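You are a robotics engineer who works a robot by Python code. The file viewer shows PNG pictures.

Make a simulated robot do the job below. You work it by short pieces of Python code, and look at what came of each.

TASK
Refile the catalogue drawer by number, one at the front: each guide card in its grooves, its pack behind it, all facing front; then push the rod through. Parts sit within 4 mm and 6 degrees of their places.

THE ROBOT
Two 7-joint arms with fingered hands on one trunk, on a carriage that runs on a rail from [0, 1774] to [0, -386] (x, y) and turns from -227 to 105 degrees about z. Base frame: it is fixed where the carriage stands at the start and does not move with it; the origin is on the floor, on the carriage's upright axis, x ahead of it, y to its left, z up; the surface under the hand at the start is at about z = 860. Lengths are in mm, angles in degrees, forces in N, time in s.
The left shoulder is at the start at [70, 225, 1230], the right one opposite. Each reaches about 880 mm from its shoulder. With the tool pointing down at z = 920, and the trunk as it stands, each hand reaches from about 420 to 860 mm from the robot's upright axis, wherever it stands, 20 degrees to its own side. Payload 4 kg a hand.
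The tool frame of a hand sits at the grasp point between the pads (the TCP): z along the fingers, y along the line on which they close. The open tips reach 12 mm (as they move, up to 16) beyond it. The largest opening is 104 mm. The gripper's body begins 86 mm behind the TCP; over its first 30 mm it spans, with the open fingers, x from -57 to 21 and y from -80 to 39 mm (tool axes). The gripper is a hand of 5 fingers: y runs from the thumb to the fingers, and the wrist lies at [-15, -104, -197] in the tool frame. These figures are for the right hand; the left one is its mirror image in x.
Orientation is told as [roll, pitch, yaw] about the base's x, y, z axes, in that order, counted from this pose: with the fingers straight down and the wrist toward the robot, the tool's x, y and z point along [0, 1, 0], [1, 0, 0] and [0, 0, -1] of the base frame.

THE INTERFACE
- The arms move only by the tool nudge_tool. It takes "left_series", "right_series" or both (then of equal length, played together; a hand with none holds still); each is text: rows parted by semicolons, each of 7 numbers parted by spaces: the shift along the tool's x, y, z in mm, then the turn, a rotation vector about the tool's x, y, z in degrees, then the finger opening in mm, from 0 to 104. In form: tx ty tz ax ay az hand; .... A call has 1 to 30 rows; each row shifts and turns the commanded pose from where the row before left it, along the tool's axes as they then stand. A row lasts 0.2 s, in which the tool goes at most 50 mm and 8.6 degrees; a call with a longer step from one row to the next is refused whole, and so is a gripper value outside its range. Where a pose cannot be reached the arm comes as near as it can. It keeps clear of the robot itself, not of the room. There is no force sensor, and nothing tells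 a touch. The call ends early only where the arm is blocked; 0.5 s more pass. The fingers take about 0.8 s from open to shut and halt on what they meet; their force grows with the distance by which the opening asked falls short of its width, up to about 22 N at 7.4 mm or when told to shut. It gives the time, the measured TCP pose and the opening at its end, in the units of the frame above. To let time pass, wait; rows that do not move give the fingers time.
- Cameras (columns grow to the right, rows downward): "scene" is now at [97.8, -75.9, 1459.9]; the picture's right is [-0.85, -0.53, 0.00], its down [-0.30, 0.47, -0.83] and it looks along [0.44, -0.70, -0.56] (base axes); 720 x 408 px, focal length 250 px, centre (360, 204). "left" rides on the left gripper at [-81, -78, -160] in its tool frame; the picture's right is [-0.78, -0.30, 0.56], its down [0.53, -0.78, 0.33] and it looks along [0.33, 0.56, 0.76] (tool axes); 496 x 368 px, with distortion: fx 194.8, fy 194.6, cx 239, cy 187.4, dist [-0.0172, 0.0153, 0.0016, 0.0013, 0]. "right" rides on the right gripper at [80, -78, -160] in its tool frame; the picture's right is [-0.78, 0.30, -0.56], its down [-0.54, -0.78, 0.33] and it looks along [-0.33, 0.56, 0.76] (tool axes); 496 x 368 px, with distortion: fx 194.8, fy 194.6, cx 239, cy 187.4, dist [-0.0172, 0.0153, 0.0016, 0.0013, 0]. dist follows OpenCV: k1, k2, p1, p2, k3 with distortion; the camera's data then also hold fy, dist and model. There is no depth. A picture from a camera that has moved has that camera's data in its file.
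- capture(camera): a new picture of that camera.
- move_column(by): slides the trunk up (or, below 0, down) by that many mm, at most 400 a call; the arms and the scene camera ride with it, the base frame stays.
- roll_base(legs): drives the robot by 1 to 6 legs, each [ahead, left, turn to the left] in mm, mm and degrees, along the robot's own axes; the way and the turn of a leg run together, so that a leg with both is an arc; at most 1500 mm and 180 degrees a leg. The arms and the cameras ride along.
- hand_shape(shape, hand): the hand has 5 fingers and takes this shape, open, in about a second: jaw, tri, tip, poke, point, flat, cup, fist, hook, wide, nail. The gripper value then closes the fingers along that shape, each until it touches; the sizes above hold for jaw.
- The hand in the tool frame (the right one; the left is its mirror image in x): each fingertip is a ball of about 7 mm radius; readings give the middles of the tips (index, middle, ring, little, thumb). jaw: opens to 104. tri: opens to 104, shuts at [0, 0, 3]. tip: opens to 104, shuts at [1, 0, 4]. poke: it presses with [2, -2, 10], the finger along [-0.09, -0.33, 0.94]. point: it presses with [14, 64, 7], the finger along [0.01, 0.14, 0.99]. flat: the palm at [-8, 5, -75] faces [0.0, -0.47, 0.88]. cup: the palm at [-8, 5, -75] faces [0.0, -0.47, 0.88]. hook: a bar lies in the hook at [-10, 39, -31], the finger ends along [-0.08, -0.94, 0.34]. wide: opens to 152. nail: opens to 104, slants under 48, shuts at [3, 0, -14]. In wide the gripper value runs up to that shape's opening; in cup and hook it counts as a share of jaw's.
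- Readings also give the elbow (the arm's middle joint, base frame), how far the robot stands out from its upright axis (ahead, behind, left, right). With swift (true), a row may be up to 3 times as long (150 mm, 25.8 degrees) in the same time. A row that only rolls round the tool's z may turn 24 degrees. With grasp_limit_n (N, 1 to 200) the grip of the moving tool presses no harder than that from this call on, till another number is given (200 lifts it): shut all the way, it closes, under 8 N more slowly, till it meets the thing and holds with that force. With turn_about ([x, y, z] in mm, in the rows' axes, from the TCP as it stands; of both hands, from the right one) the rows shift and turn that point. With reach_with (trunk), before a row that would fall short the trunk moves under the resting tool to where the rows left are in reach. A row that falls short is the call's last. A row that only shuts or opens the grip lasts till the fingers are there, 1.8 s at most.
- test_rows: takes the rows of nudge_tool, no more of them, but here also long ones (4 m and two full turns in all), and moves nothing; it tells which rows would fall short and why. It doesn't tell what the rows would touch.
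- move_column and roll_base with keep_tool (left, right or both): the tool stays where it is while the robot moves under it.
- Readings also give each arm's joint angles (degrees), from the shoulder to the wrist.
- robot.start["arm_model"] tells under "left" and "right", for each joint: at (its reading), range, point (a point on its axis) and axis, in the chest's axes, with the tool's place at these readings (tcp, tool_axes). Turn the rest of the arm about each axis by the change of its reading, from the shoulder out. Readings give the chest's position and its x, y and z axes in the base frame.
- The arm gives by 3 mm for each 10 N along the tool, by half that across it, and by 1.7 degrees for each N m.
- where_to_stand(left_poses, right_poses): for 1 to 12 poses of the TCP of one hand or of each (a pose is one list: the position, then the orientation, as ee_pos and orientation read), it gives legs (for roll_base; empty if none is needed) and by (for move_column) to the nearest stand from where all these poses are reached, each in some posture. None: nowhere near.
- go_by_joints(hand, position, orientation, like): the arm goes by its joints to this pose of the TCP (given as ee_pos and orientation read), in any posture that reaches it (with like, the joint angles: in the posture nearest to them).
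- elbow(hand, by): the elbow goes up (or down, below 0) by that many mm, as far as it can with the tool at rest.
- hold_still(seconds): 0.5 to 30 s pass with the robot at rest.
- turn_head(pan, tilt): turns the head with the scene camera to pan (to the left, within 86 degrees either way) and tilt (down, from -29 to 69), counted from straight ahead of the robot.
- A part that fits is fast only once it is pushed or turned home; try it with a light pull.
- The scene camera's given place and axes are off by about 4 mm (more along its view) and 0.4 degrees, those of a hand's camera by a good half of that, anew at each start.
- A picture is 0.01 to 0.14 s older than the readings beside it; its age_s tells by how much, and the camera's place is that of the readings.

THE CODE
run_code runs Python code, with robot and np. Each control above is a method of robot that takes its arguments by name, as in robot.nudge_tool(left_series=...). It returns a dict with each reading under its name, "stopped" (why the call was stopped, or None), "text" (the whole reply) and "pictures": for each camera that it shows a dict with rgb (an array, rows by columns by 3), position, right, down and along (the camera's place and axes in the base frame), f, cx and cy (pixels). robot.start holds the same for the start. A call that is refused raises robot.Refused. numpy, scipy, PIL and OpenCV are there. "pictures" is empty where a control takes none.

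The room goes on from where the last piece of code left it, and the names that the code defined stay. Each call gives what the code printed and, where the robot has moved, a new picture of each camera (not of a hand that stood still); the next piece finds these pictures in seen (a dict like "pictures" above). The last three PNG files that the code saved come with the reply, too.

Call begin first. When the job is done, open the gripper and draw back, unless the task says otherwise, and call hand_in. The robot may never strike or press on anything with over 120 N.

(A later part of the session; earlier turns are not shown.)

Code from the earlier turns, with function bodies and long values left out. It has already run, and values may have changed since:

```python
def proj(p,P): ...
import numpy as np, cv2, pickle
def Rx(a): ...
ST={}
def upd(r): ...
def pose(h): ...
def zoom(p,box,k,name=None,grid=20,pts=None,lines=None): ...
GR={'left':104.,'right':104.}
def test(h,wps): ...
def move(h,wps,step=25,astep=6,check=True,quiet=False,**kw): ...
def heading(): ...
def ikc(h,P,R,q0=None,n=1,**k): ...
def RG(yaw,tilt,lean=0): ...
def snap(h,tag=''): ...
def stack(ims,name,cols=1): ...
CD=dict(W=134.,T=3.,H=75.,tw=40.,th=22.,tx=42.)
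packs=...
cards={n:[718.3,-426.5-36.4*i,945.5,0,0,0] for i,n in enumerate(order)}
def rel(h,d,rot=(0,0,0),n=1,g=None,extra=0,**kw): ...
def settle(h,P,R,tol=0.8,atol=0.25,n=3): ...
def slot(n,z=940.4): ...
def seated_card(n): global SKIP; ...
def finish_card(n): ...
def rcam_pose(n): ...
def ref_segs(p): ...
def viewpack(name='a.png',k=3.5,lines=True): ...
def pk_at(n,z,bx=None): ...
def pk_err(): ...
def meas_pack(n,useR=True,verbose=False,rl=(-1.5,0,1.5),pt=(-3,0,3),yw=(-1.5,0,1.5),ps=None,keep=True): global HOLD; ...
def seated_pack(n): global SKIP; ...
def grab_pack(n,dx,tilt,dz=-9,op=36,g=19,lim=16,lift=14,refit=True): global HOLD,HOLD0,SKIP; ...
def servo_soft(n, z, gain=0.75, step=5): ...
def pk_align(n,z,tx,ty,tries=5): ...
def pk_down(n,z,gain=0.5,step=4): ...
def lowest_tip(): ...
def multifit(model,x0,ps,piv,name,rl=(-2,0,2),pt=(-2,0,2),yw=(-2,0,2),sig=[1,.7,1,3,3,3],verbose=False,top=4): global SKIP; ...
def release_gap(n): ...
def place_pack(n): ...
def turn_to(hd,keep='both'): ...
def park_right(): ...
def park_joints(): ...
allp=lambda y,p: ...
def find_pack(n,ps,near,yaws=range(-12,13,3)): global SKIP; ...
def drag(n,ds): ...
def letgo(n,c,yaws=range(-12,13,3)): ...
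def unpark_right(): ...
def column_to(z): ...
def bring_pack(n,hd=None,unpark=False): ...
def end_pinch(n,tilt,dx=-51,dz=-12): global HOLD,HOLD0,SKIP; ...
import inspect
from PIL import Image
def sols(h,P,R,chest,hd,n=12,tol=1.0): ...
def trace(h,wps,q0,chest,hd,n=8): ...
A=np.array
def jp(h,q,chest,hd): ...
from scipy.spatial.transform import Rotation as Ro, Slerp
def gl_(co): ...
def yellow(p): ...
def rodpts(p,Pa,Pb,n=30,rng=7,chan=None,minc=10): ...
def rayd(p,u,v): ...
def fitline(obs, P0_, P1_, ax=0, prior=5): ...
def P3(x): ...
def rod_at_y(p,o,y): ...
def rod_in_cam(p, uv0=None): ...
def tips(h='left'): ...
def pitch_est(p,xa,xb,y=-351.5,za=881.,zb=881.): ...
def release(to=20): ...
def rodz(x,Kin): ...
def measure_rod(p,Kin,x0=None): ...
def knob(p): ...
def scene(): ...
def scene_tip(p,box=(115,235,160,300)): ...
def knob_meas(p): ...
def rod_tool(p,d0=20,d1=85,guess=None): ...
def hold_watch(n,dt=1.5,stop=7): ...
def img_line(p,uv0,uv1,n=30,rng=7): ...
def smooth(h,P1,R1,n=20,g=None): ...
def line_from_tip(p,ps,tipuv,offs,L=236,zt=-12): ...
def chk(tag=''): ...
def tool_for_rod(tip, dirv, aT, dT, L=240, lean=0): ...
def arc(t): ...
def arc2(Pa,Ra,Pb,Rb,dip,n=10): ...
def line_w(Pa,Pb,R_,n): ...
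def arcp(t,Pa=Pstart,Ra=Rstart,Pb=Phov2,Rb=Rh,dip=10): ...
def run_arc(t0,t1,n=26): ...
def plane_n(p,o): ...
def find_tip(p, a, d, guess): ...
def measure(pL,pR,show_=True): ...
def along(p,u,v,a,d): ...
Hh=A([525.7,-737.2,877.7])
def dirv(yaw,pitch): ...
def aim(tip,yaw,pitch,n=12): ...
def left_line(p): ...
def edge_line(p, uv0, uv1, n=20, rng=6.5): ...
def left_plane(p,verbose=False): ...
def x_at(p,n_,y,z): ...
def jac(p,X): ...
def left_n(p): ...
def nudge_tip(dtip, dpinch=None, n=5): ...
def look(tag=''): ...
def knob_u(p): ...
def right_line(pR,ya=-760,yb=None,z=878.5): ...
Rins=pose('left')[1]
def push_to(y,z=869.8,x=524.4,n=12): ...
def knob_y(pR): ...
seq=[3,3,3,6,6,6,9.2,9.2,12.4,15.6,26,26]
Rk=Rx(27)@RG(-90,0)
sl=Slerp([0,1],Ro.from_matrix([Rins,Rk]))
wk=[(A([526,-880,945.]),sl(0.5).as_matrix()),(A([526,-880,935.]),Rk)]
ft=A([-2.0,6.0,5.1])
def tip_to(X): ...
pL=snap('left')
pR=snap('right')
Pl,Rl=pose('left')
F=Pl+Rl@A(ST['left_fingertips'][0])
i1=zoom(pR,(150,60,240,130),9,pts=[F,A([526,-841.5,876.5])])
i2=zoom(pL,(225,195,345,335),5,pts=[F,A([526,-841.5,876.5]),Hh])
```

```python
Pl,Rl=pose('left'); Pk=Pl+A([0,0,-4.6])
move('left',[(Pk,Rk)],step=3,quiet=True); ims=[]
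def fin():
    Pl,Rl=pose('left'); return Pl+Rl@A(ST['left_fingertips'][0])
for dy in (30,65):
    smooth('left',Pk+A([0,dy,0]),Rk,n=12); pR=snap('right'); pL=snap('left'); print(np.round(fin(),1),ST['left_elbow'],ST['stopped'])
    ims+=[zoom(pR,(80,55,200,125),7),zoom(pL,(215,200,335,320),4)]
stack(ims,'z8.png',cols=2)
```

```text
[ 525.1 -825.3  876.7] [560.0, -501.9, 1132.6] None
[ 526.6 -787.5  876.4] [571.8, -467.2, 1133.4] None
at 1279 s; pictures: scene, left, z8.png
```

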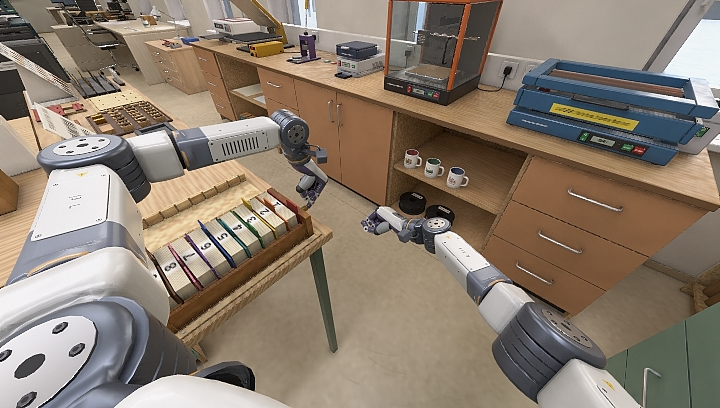

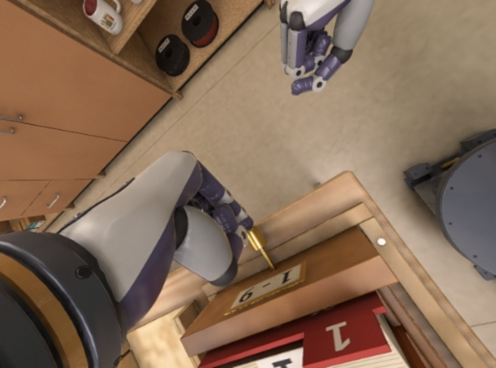

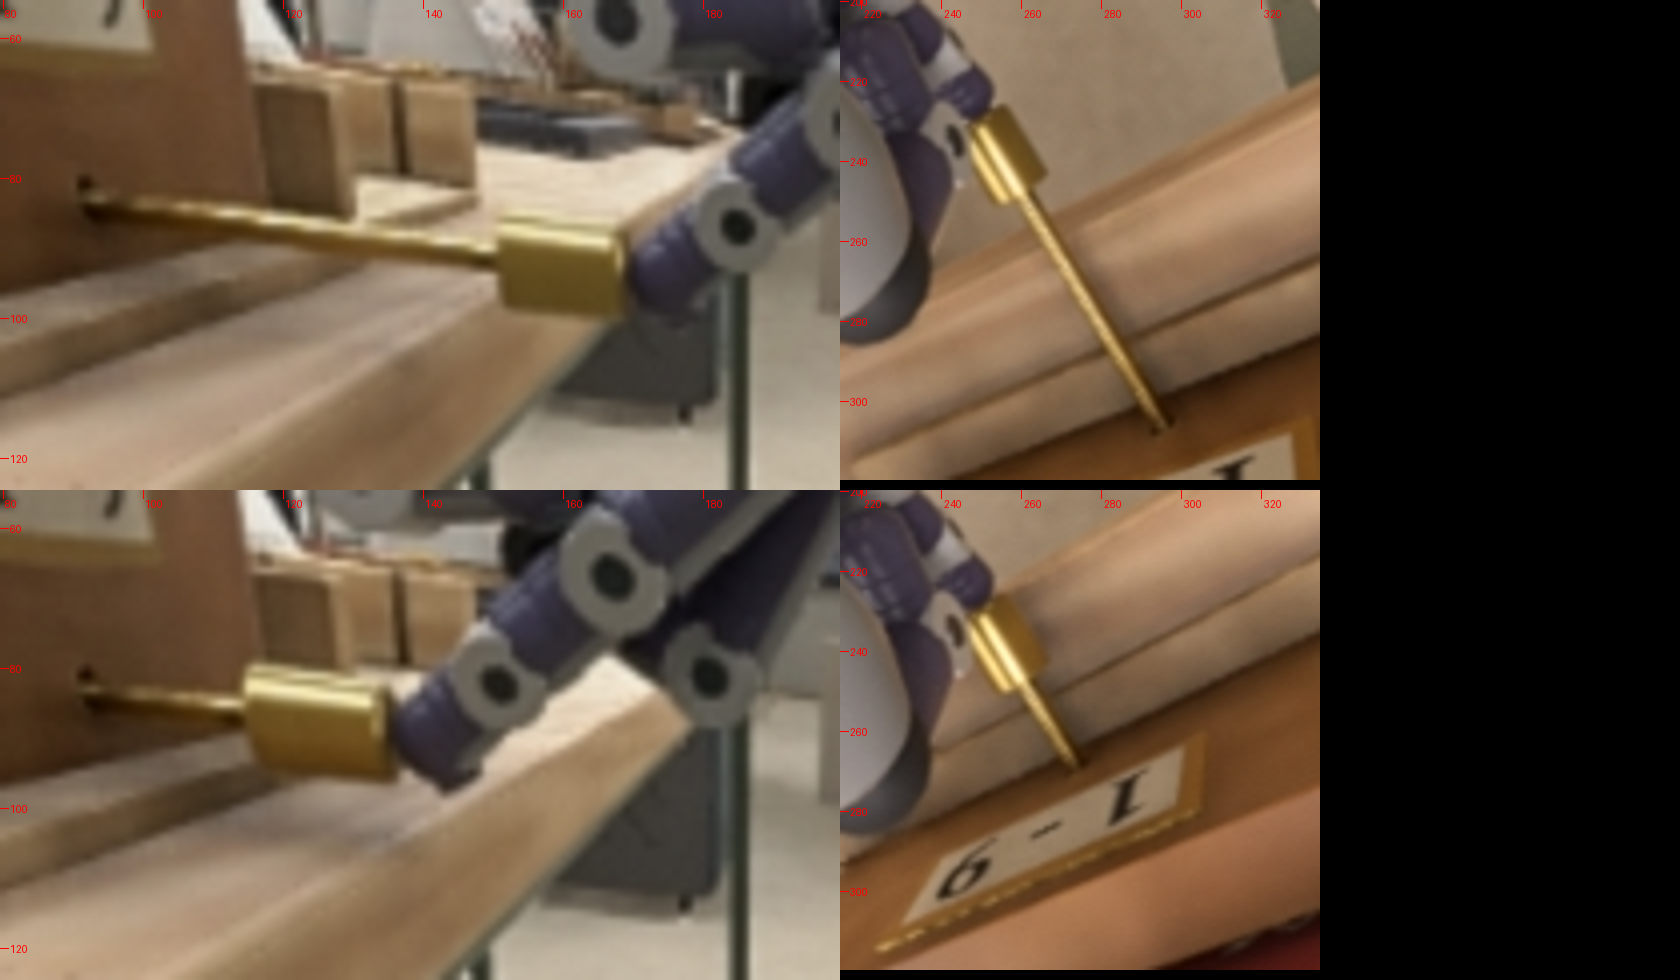

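```python
ims=[]
for dy in (14,8):
    Pl,Rl=pose('left'); smooth('left',A([Pk[0],Pl[1]+dy,Pk[2]]),Rk,n=8); pR=snap('right'); pL=snap('left'); print(np.round(fin(),1),np.round(pose('left')[0],1),ST['left_fingertips'][0],ST['stopped'])
    ims+=[zoom(pR,(75,60,155,110),10,grid=10),zoom(pL,(225,205,305,275),7)]
stack(ims,'z9.png',cols=2)
```

```text
[ 526.5 -773.3  877.9] [ 528.4 -774.2  880.6] [-1.9, 0.4, 2.8] None
[ 525.3 -766.   878. ] [ 527.2 -766.9  880.7] [-1.9, 0.4, 2.8] None
at 1283 s; pictures: scene, left, z9.png
```

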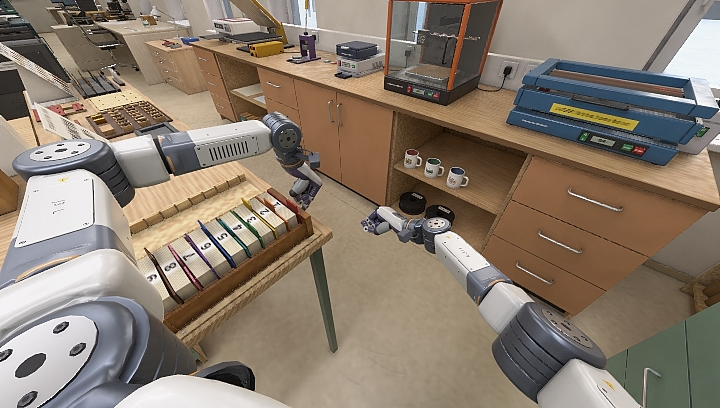

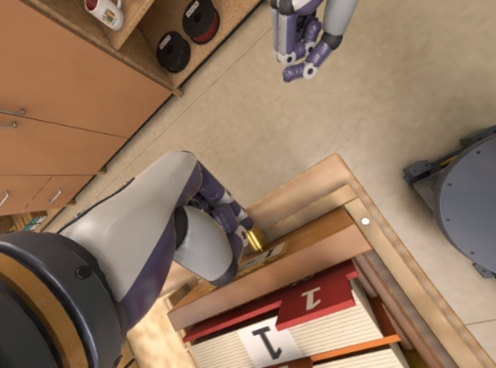

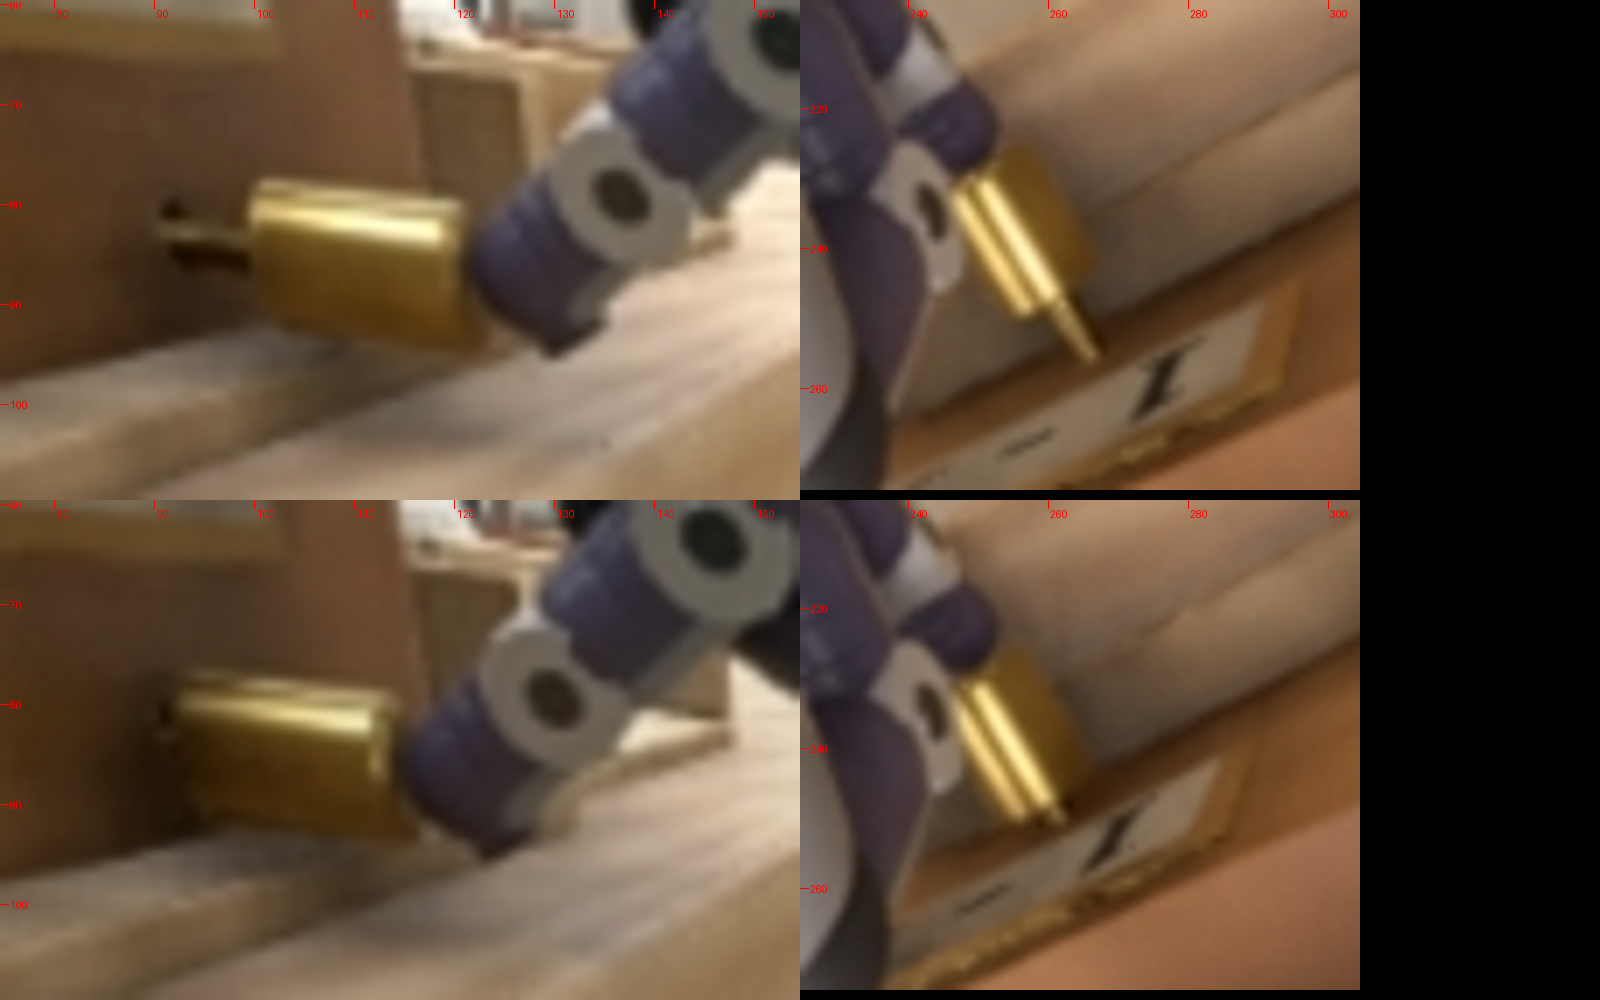

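```python
ims=[]
for dy in (4.5,2.0):
    rel('left',[0,dy,0],n=4); upd(robot.hold_still(seconds=0.5)); pR=snap('right'); pL=snap('left'); print(np.round(fin(),1),np.round(pose('left')[0],1),ST['left_fingertips'][0],ST['stopped'])
    ims+=[zoom(pR,(75,60,155,110),10,grid=10),zoom(pL,(225,205,305,275),7)]
stack(ims,'z10.png',cols=2)
```

```text
[ 524.7 -762.6  876.9] [ 526.6 -763.5  879.6] [-1.9, 0.4, 2.8] None
[ 525.8 -764.   877. ] [ 528.3 -763.   880.3] [-2.5, 2.4, 2.5] None
at 1287 s; pictures: scene, left, z10.png
```

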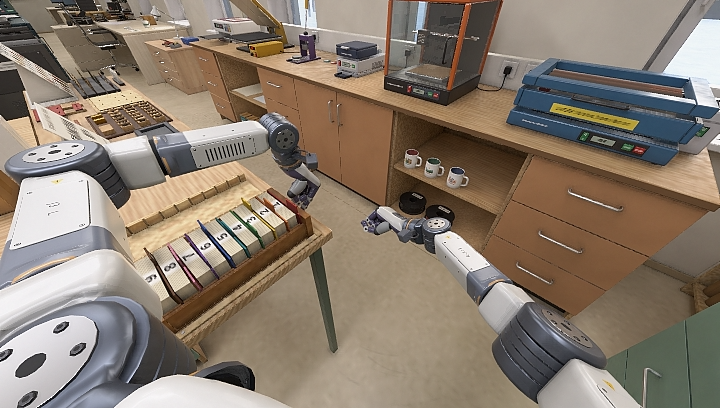

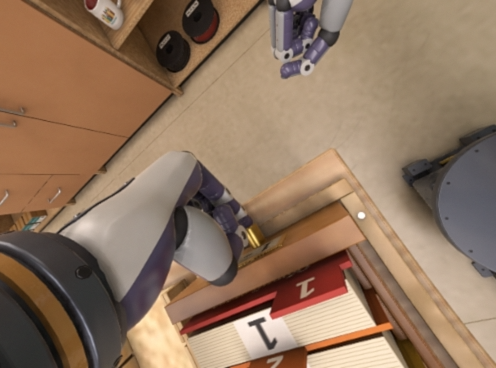

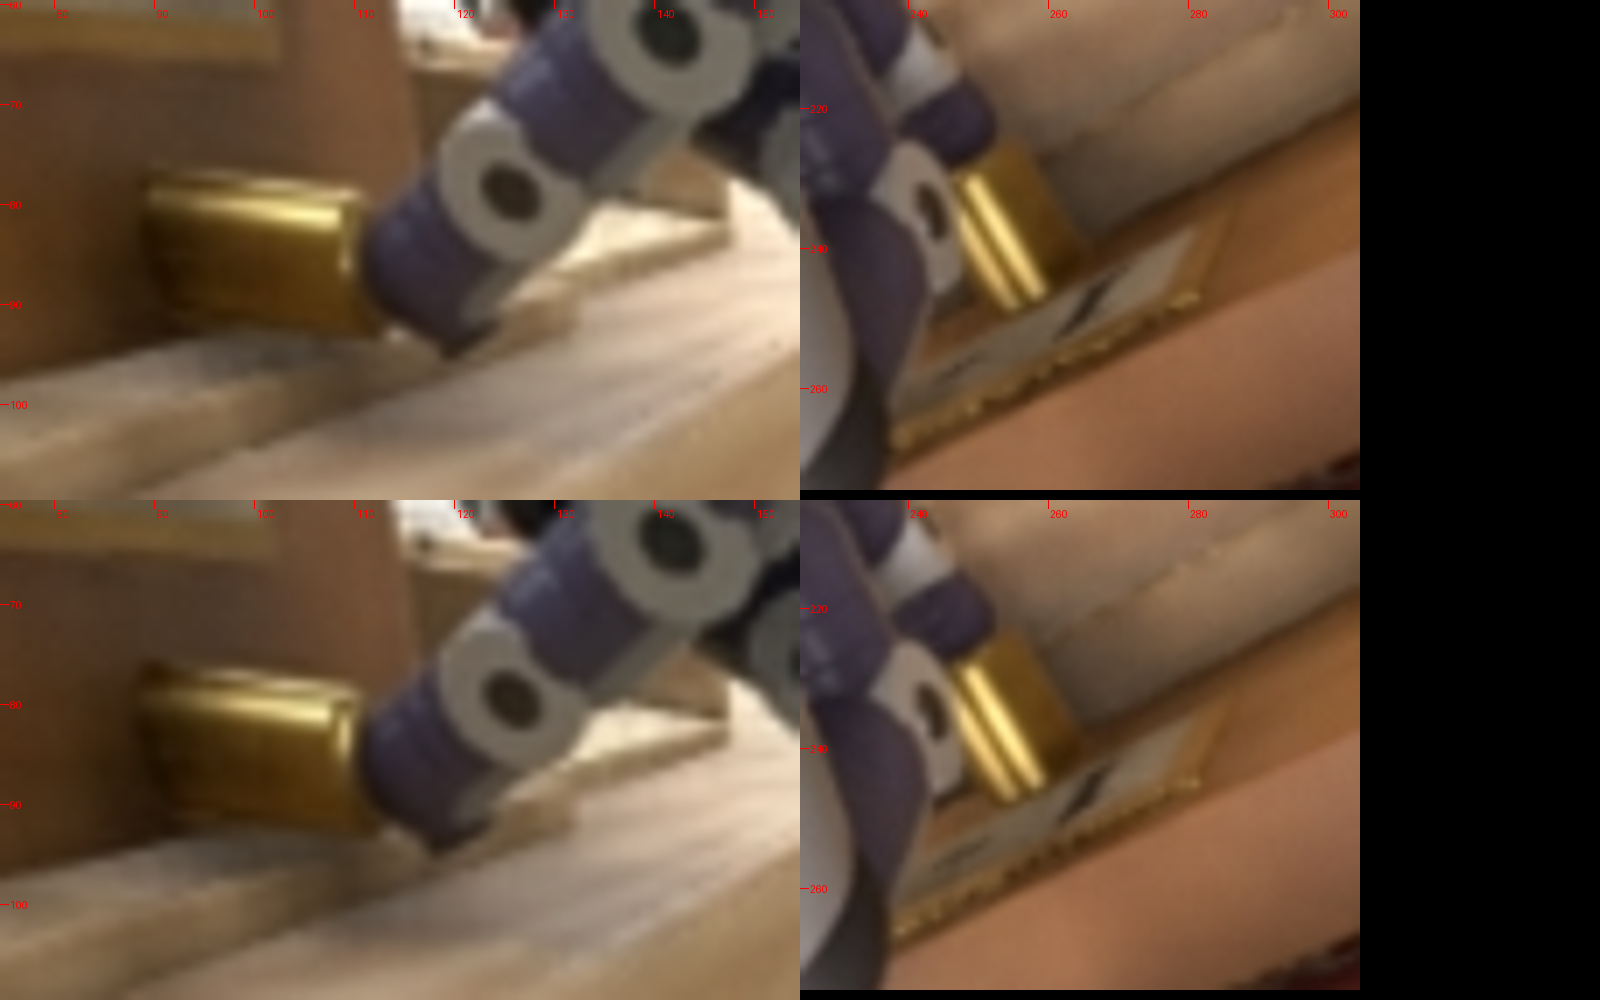

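```python
rel('left',[0,2.5,0],n=3); upd(robot.hold_still(seconds=0.5)); pRa=snap('right'); print(np.round(fin(),1),np.round(pose('left')[0],1),ST['left_fingertips'][0])
rel('left',[0,-30,0],n=5); upd(robot.hold_still(seconds=1)); pRb=snap('right'); pLb=snap('left')
ring=[A([526+7*np.cos(t),-737.2,876.2+7*np.sin(t)]) for t in np.linspace(0,2*np.pi,13)]
stack([zoom(pRa,(75,62,125,102),14,grid=5),zoom(pRb,(75,62,125,102),14,grid=5,pts=ring),zoom(pLb,(240,225,310,295),8,grid=10)],'z11.png',cols=2)
```

```text
[ 526.7 -762.4  875.5] [ 528.4 -762.7  880.5] [-1.7, 2.0, 4.6]
at 1290 s; pictures: scene, left, z11.png
```

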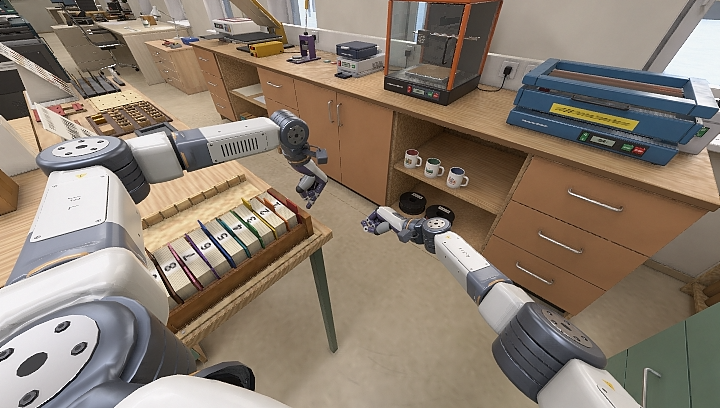

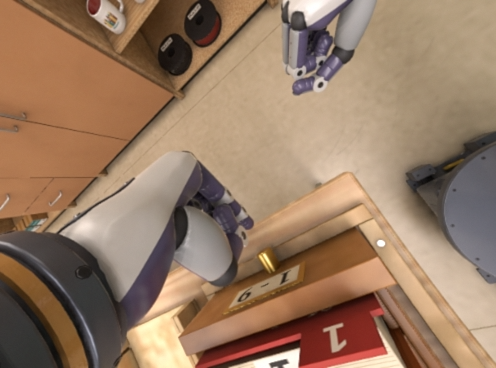

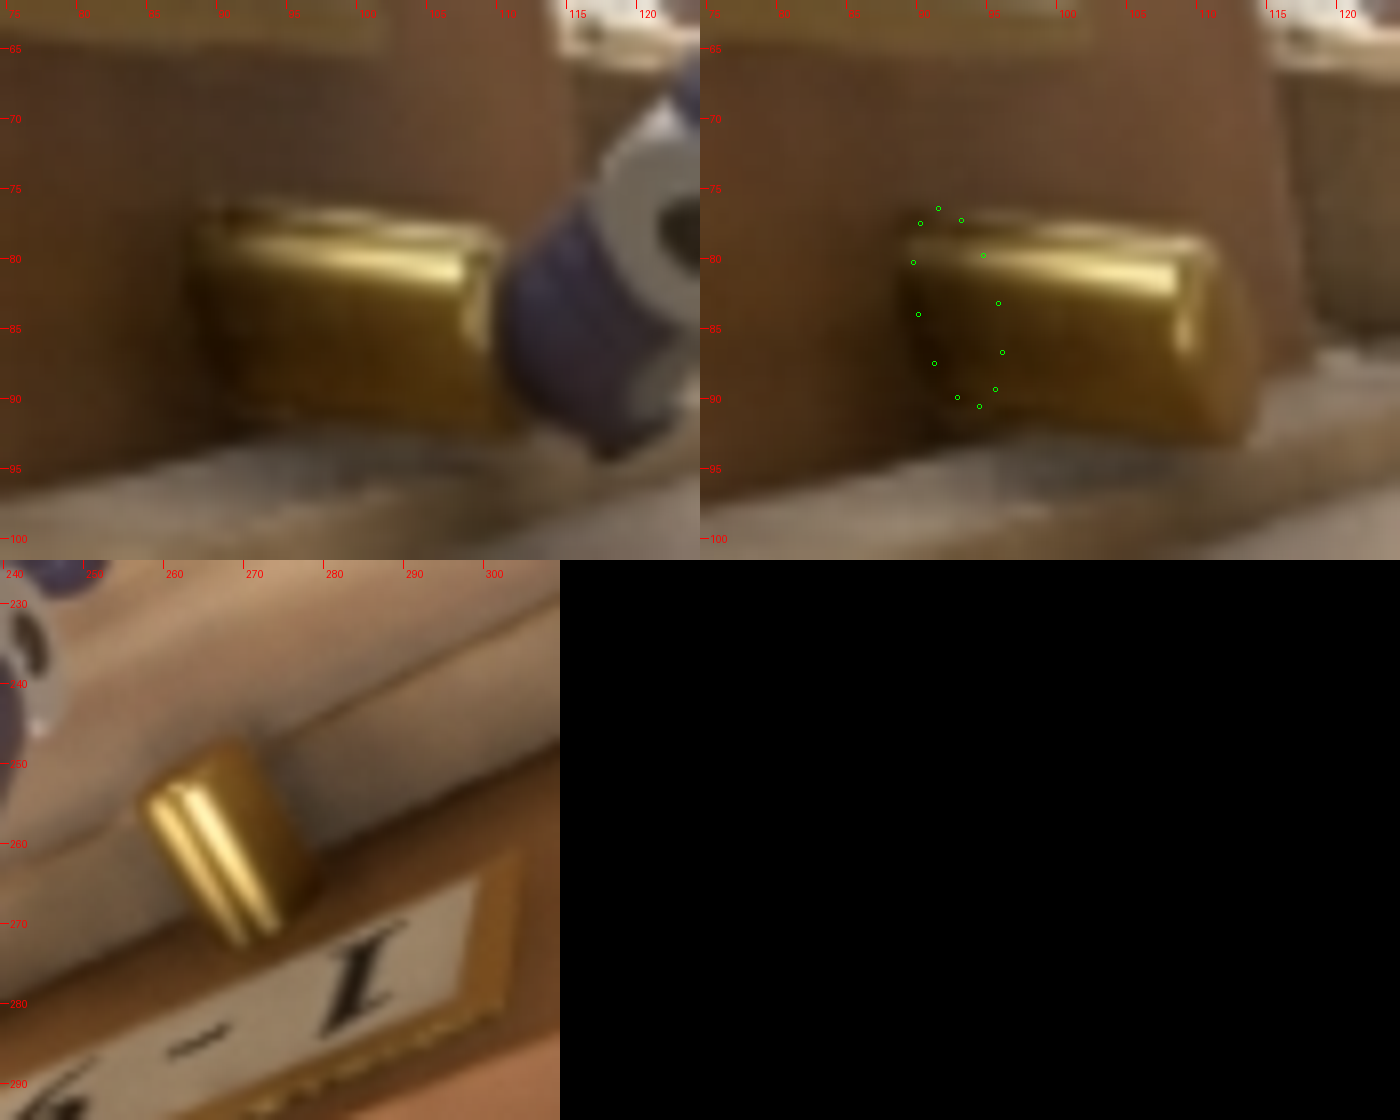

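```python
move('left',[(A([528,-810,960.]),Rk),(A([560,-800,1030.]),RG(-90,0))],step=20)
upd(robot.hand_shape(shape='jaw',hand='left')); GR['left']=104
FV=[]
for Pv,Rv in ((A([620,-740,1030.]),RG(-90,0)),(A([640,-620,1030.]),RG(-90,-5)),(A([650,-480,1030.]),RG(-90,-5))):
    print(test('left',[(Pv,Rv)])[:60]); move('left',[(Pv,Rv)],step=20); FV.append(snap('left'))
stack([Image.fromarray(p['rgb']).resize((744,552),Image.LANCZOS) for p in FV],'z12.png',cols=2)
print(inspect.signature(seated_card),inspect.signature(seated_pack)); print(type(cards),list(cards.keys())[:10],type(packs)); print(np.round(cards[1],1) if not isinstance(cards[1],dict) else cards[1].keys()); print(seated_card(1), seated_pack(1))
```

```text
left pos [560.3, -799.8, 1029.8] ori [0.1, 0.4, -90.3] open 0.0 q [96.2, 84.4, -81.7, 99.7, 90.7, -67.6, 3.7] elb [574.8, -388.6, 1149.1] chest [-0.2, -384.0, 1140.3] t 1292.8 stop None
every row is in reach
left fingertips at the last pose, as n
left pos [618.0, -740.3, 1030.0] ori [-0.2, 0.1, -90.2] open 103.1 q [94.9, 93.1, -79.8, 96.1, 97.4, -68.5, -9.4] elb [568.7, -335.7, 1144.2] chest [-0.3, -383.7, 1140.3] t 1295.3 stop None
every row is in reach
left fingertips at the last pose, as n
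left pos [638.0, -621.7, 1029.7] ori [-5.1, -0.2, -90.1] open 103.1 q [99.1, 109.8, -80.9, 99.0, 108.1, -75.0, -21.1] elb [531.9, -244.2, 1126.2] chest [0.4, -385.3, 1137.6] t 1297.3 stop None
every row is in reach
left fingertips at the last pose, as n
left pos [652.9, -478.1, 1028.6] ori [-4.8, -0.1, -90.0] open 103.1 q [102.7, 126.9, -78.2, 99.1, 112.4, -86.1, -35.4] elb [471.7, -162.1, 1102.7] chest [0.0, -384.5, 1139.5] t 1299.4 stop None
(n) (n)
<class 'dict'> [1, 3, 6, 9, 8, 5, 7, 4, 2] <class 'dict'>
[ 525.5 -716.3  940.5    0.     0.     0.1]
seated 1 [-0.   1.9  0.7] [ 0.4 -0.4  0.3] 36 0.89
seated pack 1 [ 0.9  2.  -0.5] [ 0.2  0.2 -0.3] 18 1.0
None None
at 1299 s; pictures: scene, left, z12.png
```

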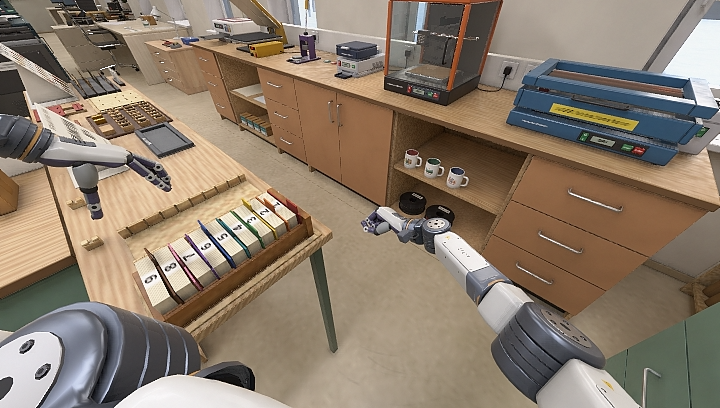

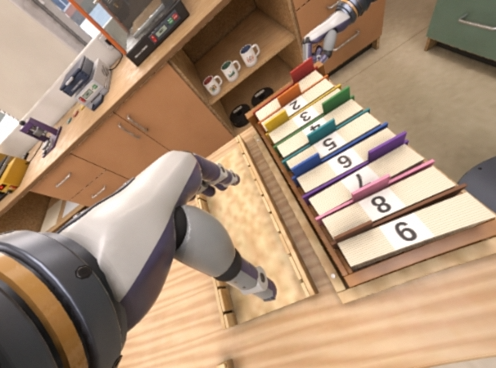

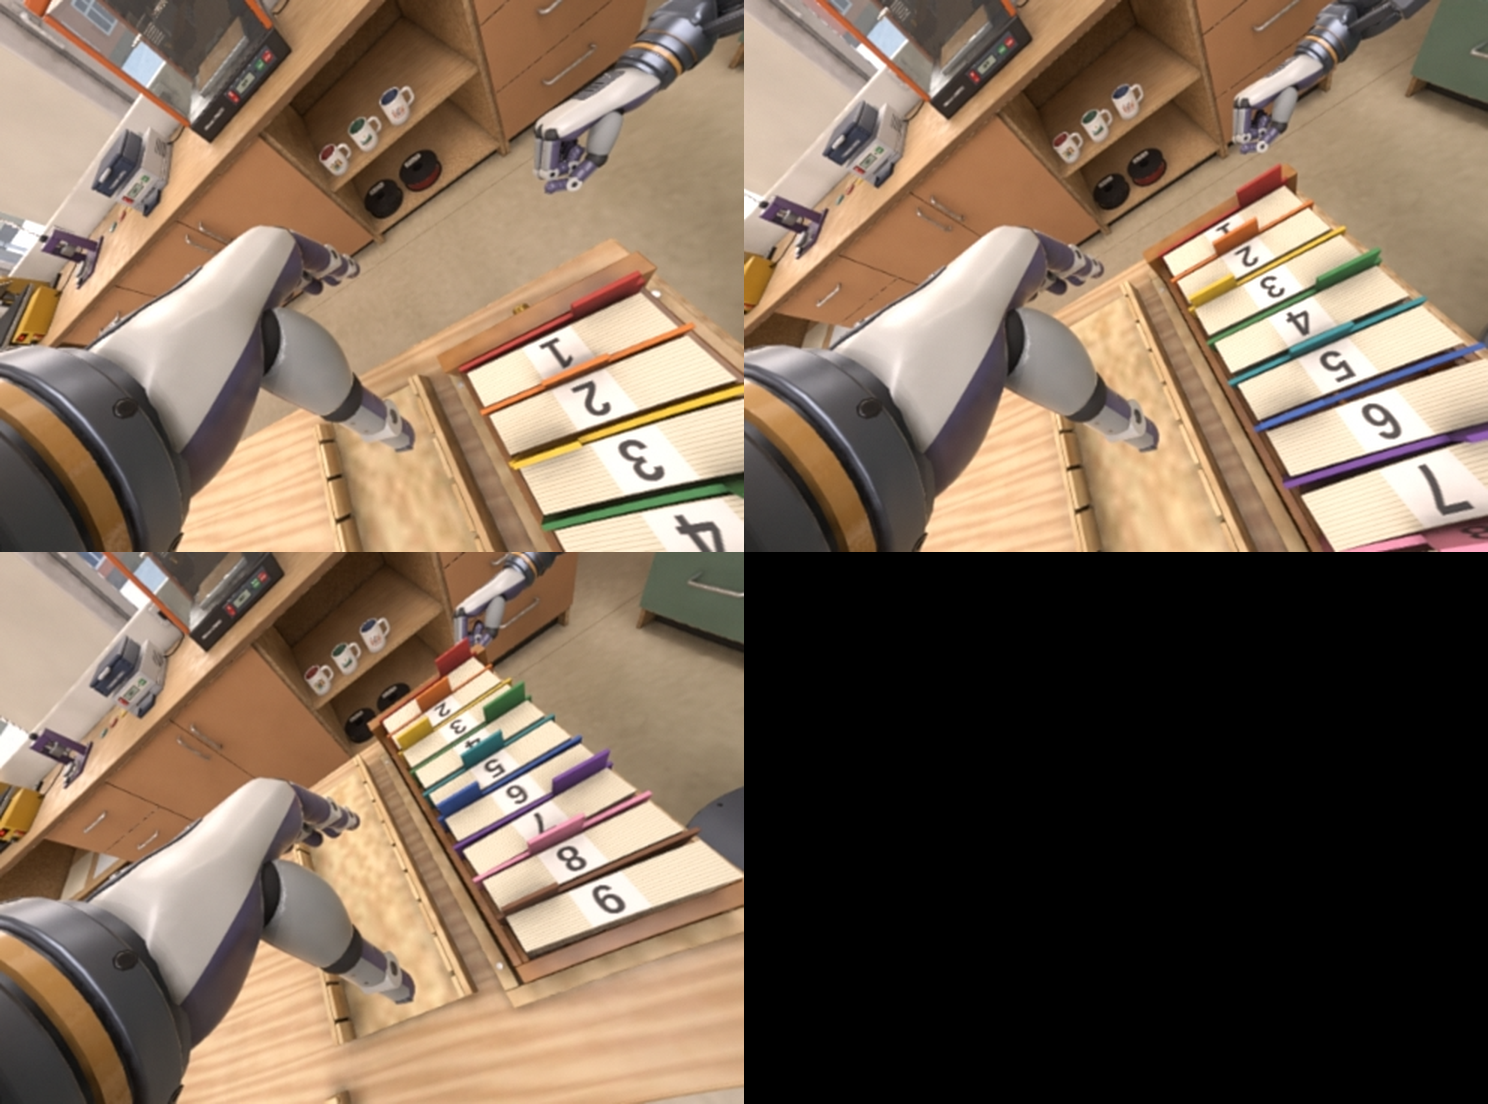

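```python
def chk_seats(ns):
    for n in ns:
        for fn in (seated_card,seated_pack):
            try: fn(n)
            except Exception as e: print(n,'err',str(e)[:60])
chk_seats((6,7,8,9))
wb=[(A([640,-370,1000.]),RG(-90,-5)),(A([600,-335,960.]),Rx(-15)@RG(-90,-5))]
print(test('left',wb)[:200])
```

```text
seated 6 [ 0.3 -0.3  1.6] [-3.   0.7  0.9] 37 0.92
seated pack 6 [-0.4  2.3  1.2] [-0.5 -0.6 -0.4] 63 1.0
seated 7 [0.8 0.1 0.9] [-1.3 -0.8  0.1] 25 1.0
seated pack 7 [0.2 0.8 0.2] [-0.4  0.8  1.5] 68 1.0
seated 8 [-0.4 -0.8  2.1] [-1.9  1.7  1.1] 34 0.88
seated pack 8 [0.1 1.6 1. ] [-0.3 -0.2 -0.4] 80 1.0
seated 9 [-0.7 -0.5  2.1] [-3.3  0.4 -0.1] 49 0.98
seated pack 9 [-0.3  1.1  2.2] [-3.1 -1.2 -1.8] 118 1.0
left hand would fall short: row 2 (row 2: joint 2, 6 at its end (1 is at the shoulder); short by 17.0 mm and 4.0 degrees; another posture of the arm reaches the last pose; with reach_with the robot lo
at 1299 s; pictures: scene
```

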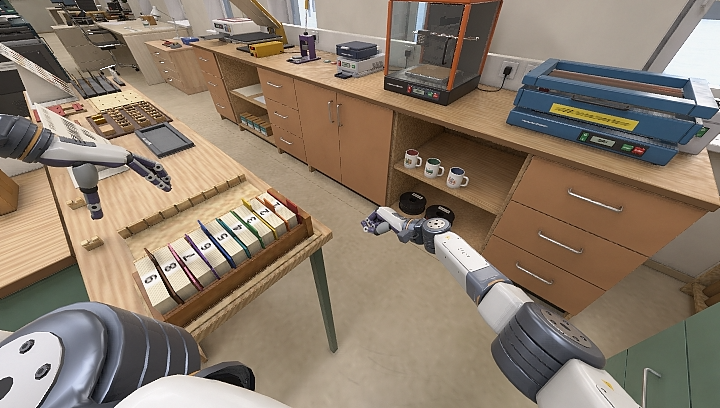

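```python
wb=[(A([665,-385,990.]),RG(-90,-8))]
print(test('left',wb)[:100]); move('left',wb,step=20)
pB=snap('left'); uv=proj(pB,A([525.7,-399.3,877.]))[0].astype(int)
Image.fromarray(pB['rgb']).resize((992,736),Image.LANCZOS).save('l.png')
zoom(pB,(uv[0]-30,uv[1]-25,uv[0]+30,uv[1]+25),12,'z.png',grid=10)
for n in (1.5,3,5,7,8.5):
    P_,R_=rcam_pose(n); print(n,np.round(P_),np.round(P_+R_@A([80,-78,-160])),np.round(ikc('right',P_,R_,q0=A([77.8,4.8,-85.2,80.5,44.1,-12.6,22.4]))[0][1]))
```

```text
every row is in reach
left fingertips at the last pose, as now bent (base frame): [[658.0, -442.0, 9
left pos [661.6, -386.1, 990.5] ori [-8.0, -0.2, -90.0] open 103.1 q [103.7, 135.3, -81.8, 91.8, 115.2, -91.5, -49.0] elb [434.8, -132.9, 1086.8] chest [0.1, -384.5, 1139.5] t 1301.1 stop None
1.5 [ 477. -805. 1030.] [ 305. -724. 1075.] [  93.  -12. -101.   68.   53.    1.   33.]
3 [ 480. -756. 1031.] [ 305. -682. 1075.] [ 86. -12. -93.  74.  52.  -7.  24.]
5 [ 484. -691. 1031.] [ 305. -627. 1075.] [ 79. -14. -86.  80.  45. -16.  23.]
7 [ 487. -626. 1032.] [ 305. -571. 1075.] [ 74. -18. -84.  85.  38. -22.  25.]
8.5 [ 490. -577. 1033.] [ 305. -529. 1075.] [ 80. -20. -90.  88.  23. -21.  48.]
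at 1301 s; pictures: scene, left, l.png, z.png
```

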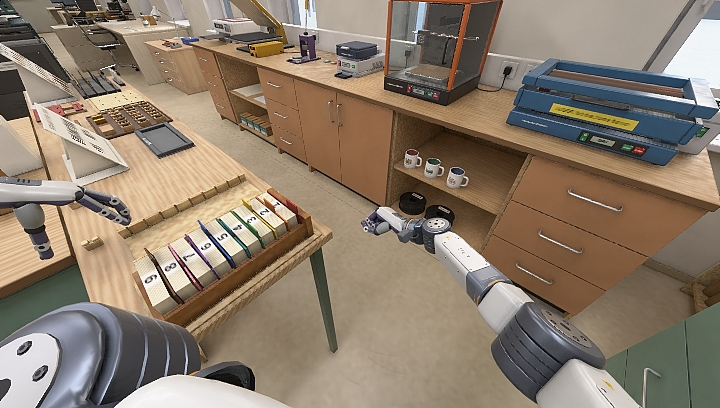

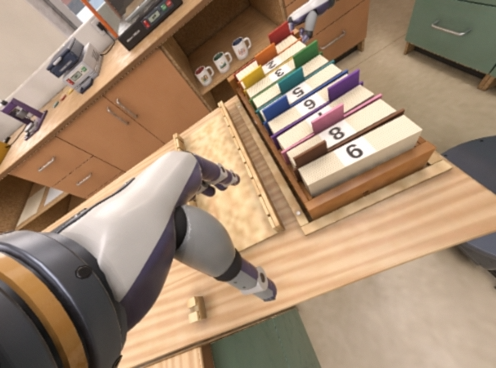

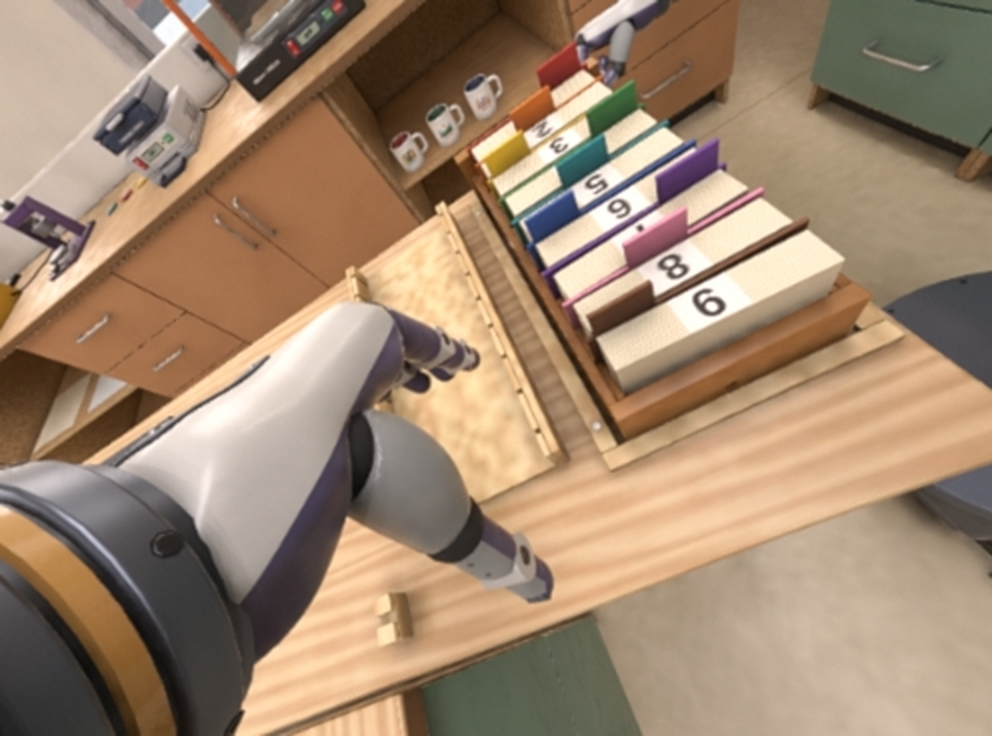

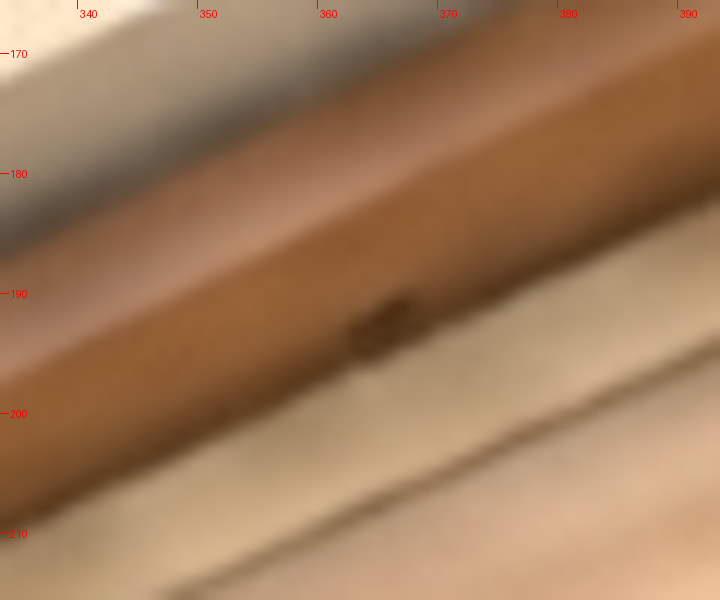

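```python
Pr_,Rr_=pose('right'); P15,R15=rcam_pose(2.5); sl=Slerp([0,1],Ro.from_matrix([Rr_,R15]))
wr=[(A([410,-900,910.]),sl(0.5).as_matrix()),(A([440,-850,1025.]),R15),(P15,R15)]
print(test('right',wr)[:100]); move('right',wr,step=20)
move('left',[(A([690,-480,1030.]),RG(-90,-5)),(A([650,-670,1020.]),RG(-90,-5))],step=20,quiet=True)
chk_seats((1,2,3,4,5))
pR1=snap('right')
move('left',[(A([665,-490,1020.]),RG(-90,-5))],step=20,quiet=True)
move('right',[rcam_pose(7)],step=20)
chk_seats((6,7,8,9))
pR2=snap('right')
stack([Image.fromarray(p['rgb']).crop((0,0,260,368)).resize((650,920),Image.LANCZOS) for p in (pR1,pR2)],'z13.png',cols=2)
```

```text
every row is in reach
right fingertips at the last pose, as now bent (base frame): [[436.0, -763.0, 
right pos [479.3, -772.9, 1029.2] ori [-15.4, -42.7, 15.2] open 0.0 q [95.4, -12.7, -103.4, 72.0, -43.7, -3.8, 132.5] elb [-44.9, -800.1, 1165.0] chest [-0.1, -383.6, 1138.8] t 1305.3 stop None
seated 1 [-0.8 -0.2 -4.7] [-0.1 -0.1  0.4] 57 0.91
seated pack 1 [0.5 1.3 0.4] [-0.1 -0.3 -0.5] 137 0.99
seated 2 [0.5 0.1 0.9] [ 1.6 -3.  -0.9] 67 0.85
seated pack 2 [ 0.6 -0.7  0.4] [ 0.2 -0.3 -0.1] 133 1.0
seated 3 [-0.6  0.7  4.6] [-0.2  0.4  0.1] 91 0.97
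seated pack 3 [-0.3 -0.8  0.7] [ 0.6 -0.7 -0.3] 129 0.9
seated 4 [-3.2 -0.4  4.2] [ 0.7 -1.1  0.3] 88 0.94
seated pack 4 [-0.6 -1.7  2.3] [ 1.5  0.4 -0.2] 119 0.96
seated 5 [ 0.1  0.7 -2.5] [-1.1 -0.3 -0.1] 105 0.97
seated pack 5 [-0.5 -0.2  1. ] [0.3 0.3 0.2] 111 0.99
right pos [487.7, -625.2, 1033.1] ori [-15.1, -43.5, 21.9] open 0.0 q [98.3, -19.4, -102.8, 84.4, -13.2, -15.0, 104.6] elb [-10.9, -774.7, 1181.1] chest [0.3, -383.6, 1138.8] t 1313.5 stop None
seated 6 [-1.6 -0.1  1.3] [-0.2  2.2  0.4] 78 0.9
seated pack 6 [-0.7  1.8  0.4] [-0.  -0.1 -0.7] 95 1.0
seated 7 [0.6 0.2 1.6] [-0.3 -1.2 -0.4] 88 0.91
seated pack 7 [-0.3  1.2  0.6] [ 0.1 -0.1  1.9] 84 1.0
seated 8 [-0.5 -0.1 -3.1] [ 0.  -0.4  0.3] 64 0.97
seated pack 8 [-0.3  1.6  0.7] [ 0.6 -0.1 -0.3] 89 0.99
seated 9 [-1.1 -0.5  1.2] [-2.2  0.5  0.4] 46 0.91
seated pack 9 [-0.6  1.3  0.5] [ 0.3  0.3 -1.8] 151 1.0
at 1313 s; pictures: scene, right, left, z13.png
```

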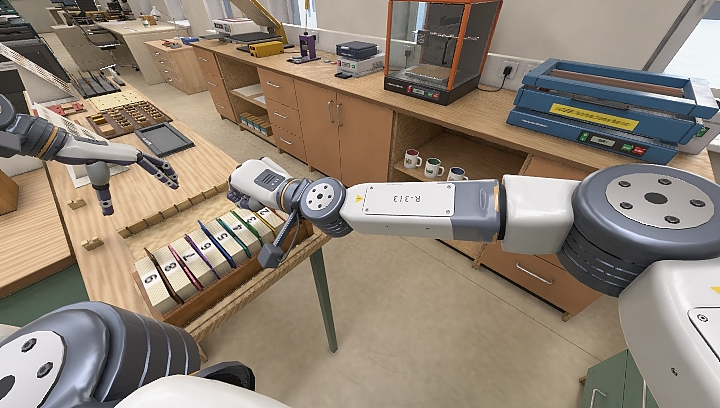

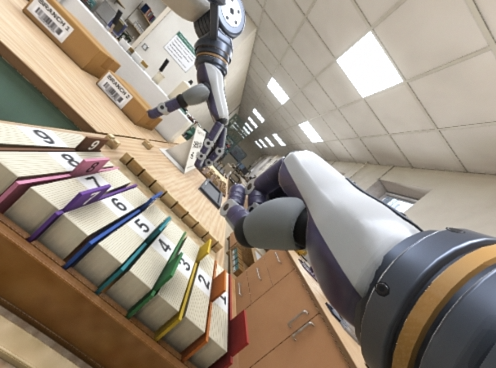

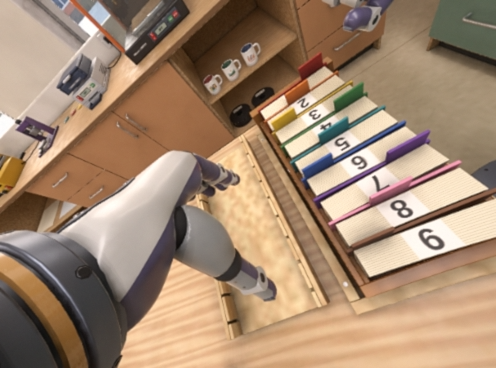

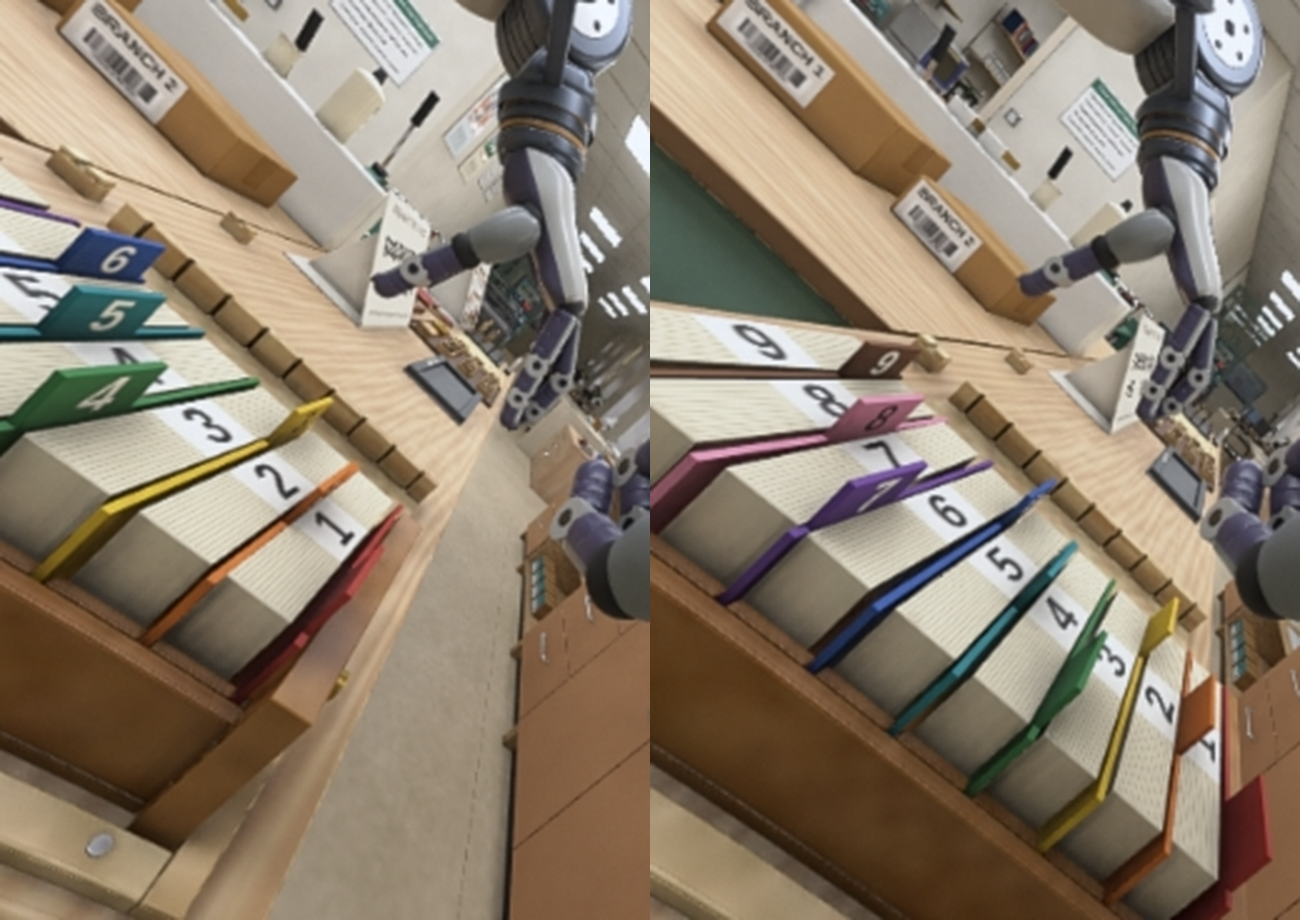

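```python
print(CD); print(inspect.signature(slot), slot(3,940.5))
pL2=snap('left')
def outline(n):
    c=A(slot(n,940.5),float)[:3]; return c
pts=[]
for n in range(1,10):
    c=outline(n)
    for x in (-68.5,68.5): pts.append(c+A([x,0,0]))
    t0=(-68.5,-22.8,22.8)[(n-1)%3]
    for x in (t0,t0+45.7): pts.append(A([c[0]+x,c[1],962.5]))
zoom(pR1,(0,80,170,300),6,'z14.png',pts=pts,grid=20)
zoom(pR2,(0,120,260,368),5,'z15.png',pts=pts,grid=20)
```

```text
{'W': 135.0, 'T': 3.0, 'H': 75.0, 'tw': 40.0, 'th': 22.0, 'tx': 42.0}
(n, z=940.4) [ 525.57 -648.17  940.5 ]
at 1313 s; pictures: z14.png, z15.png
```

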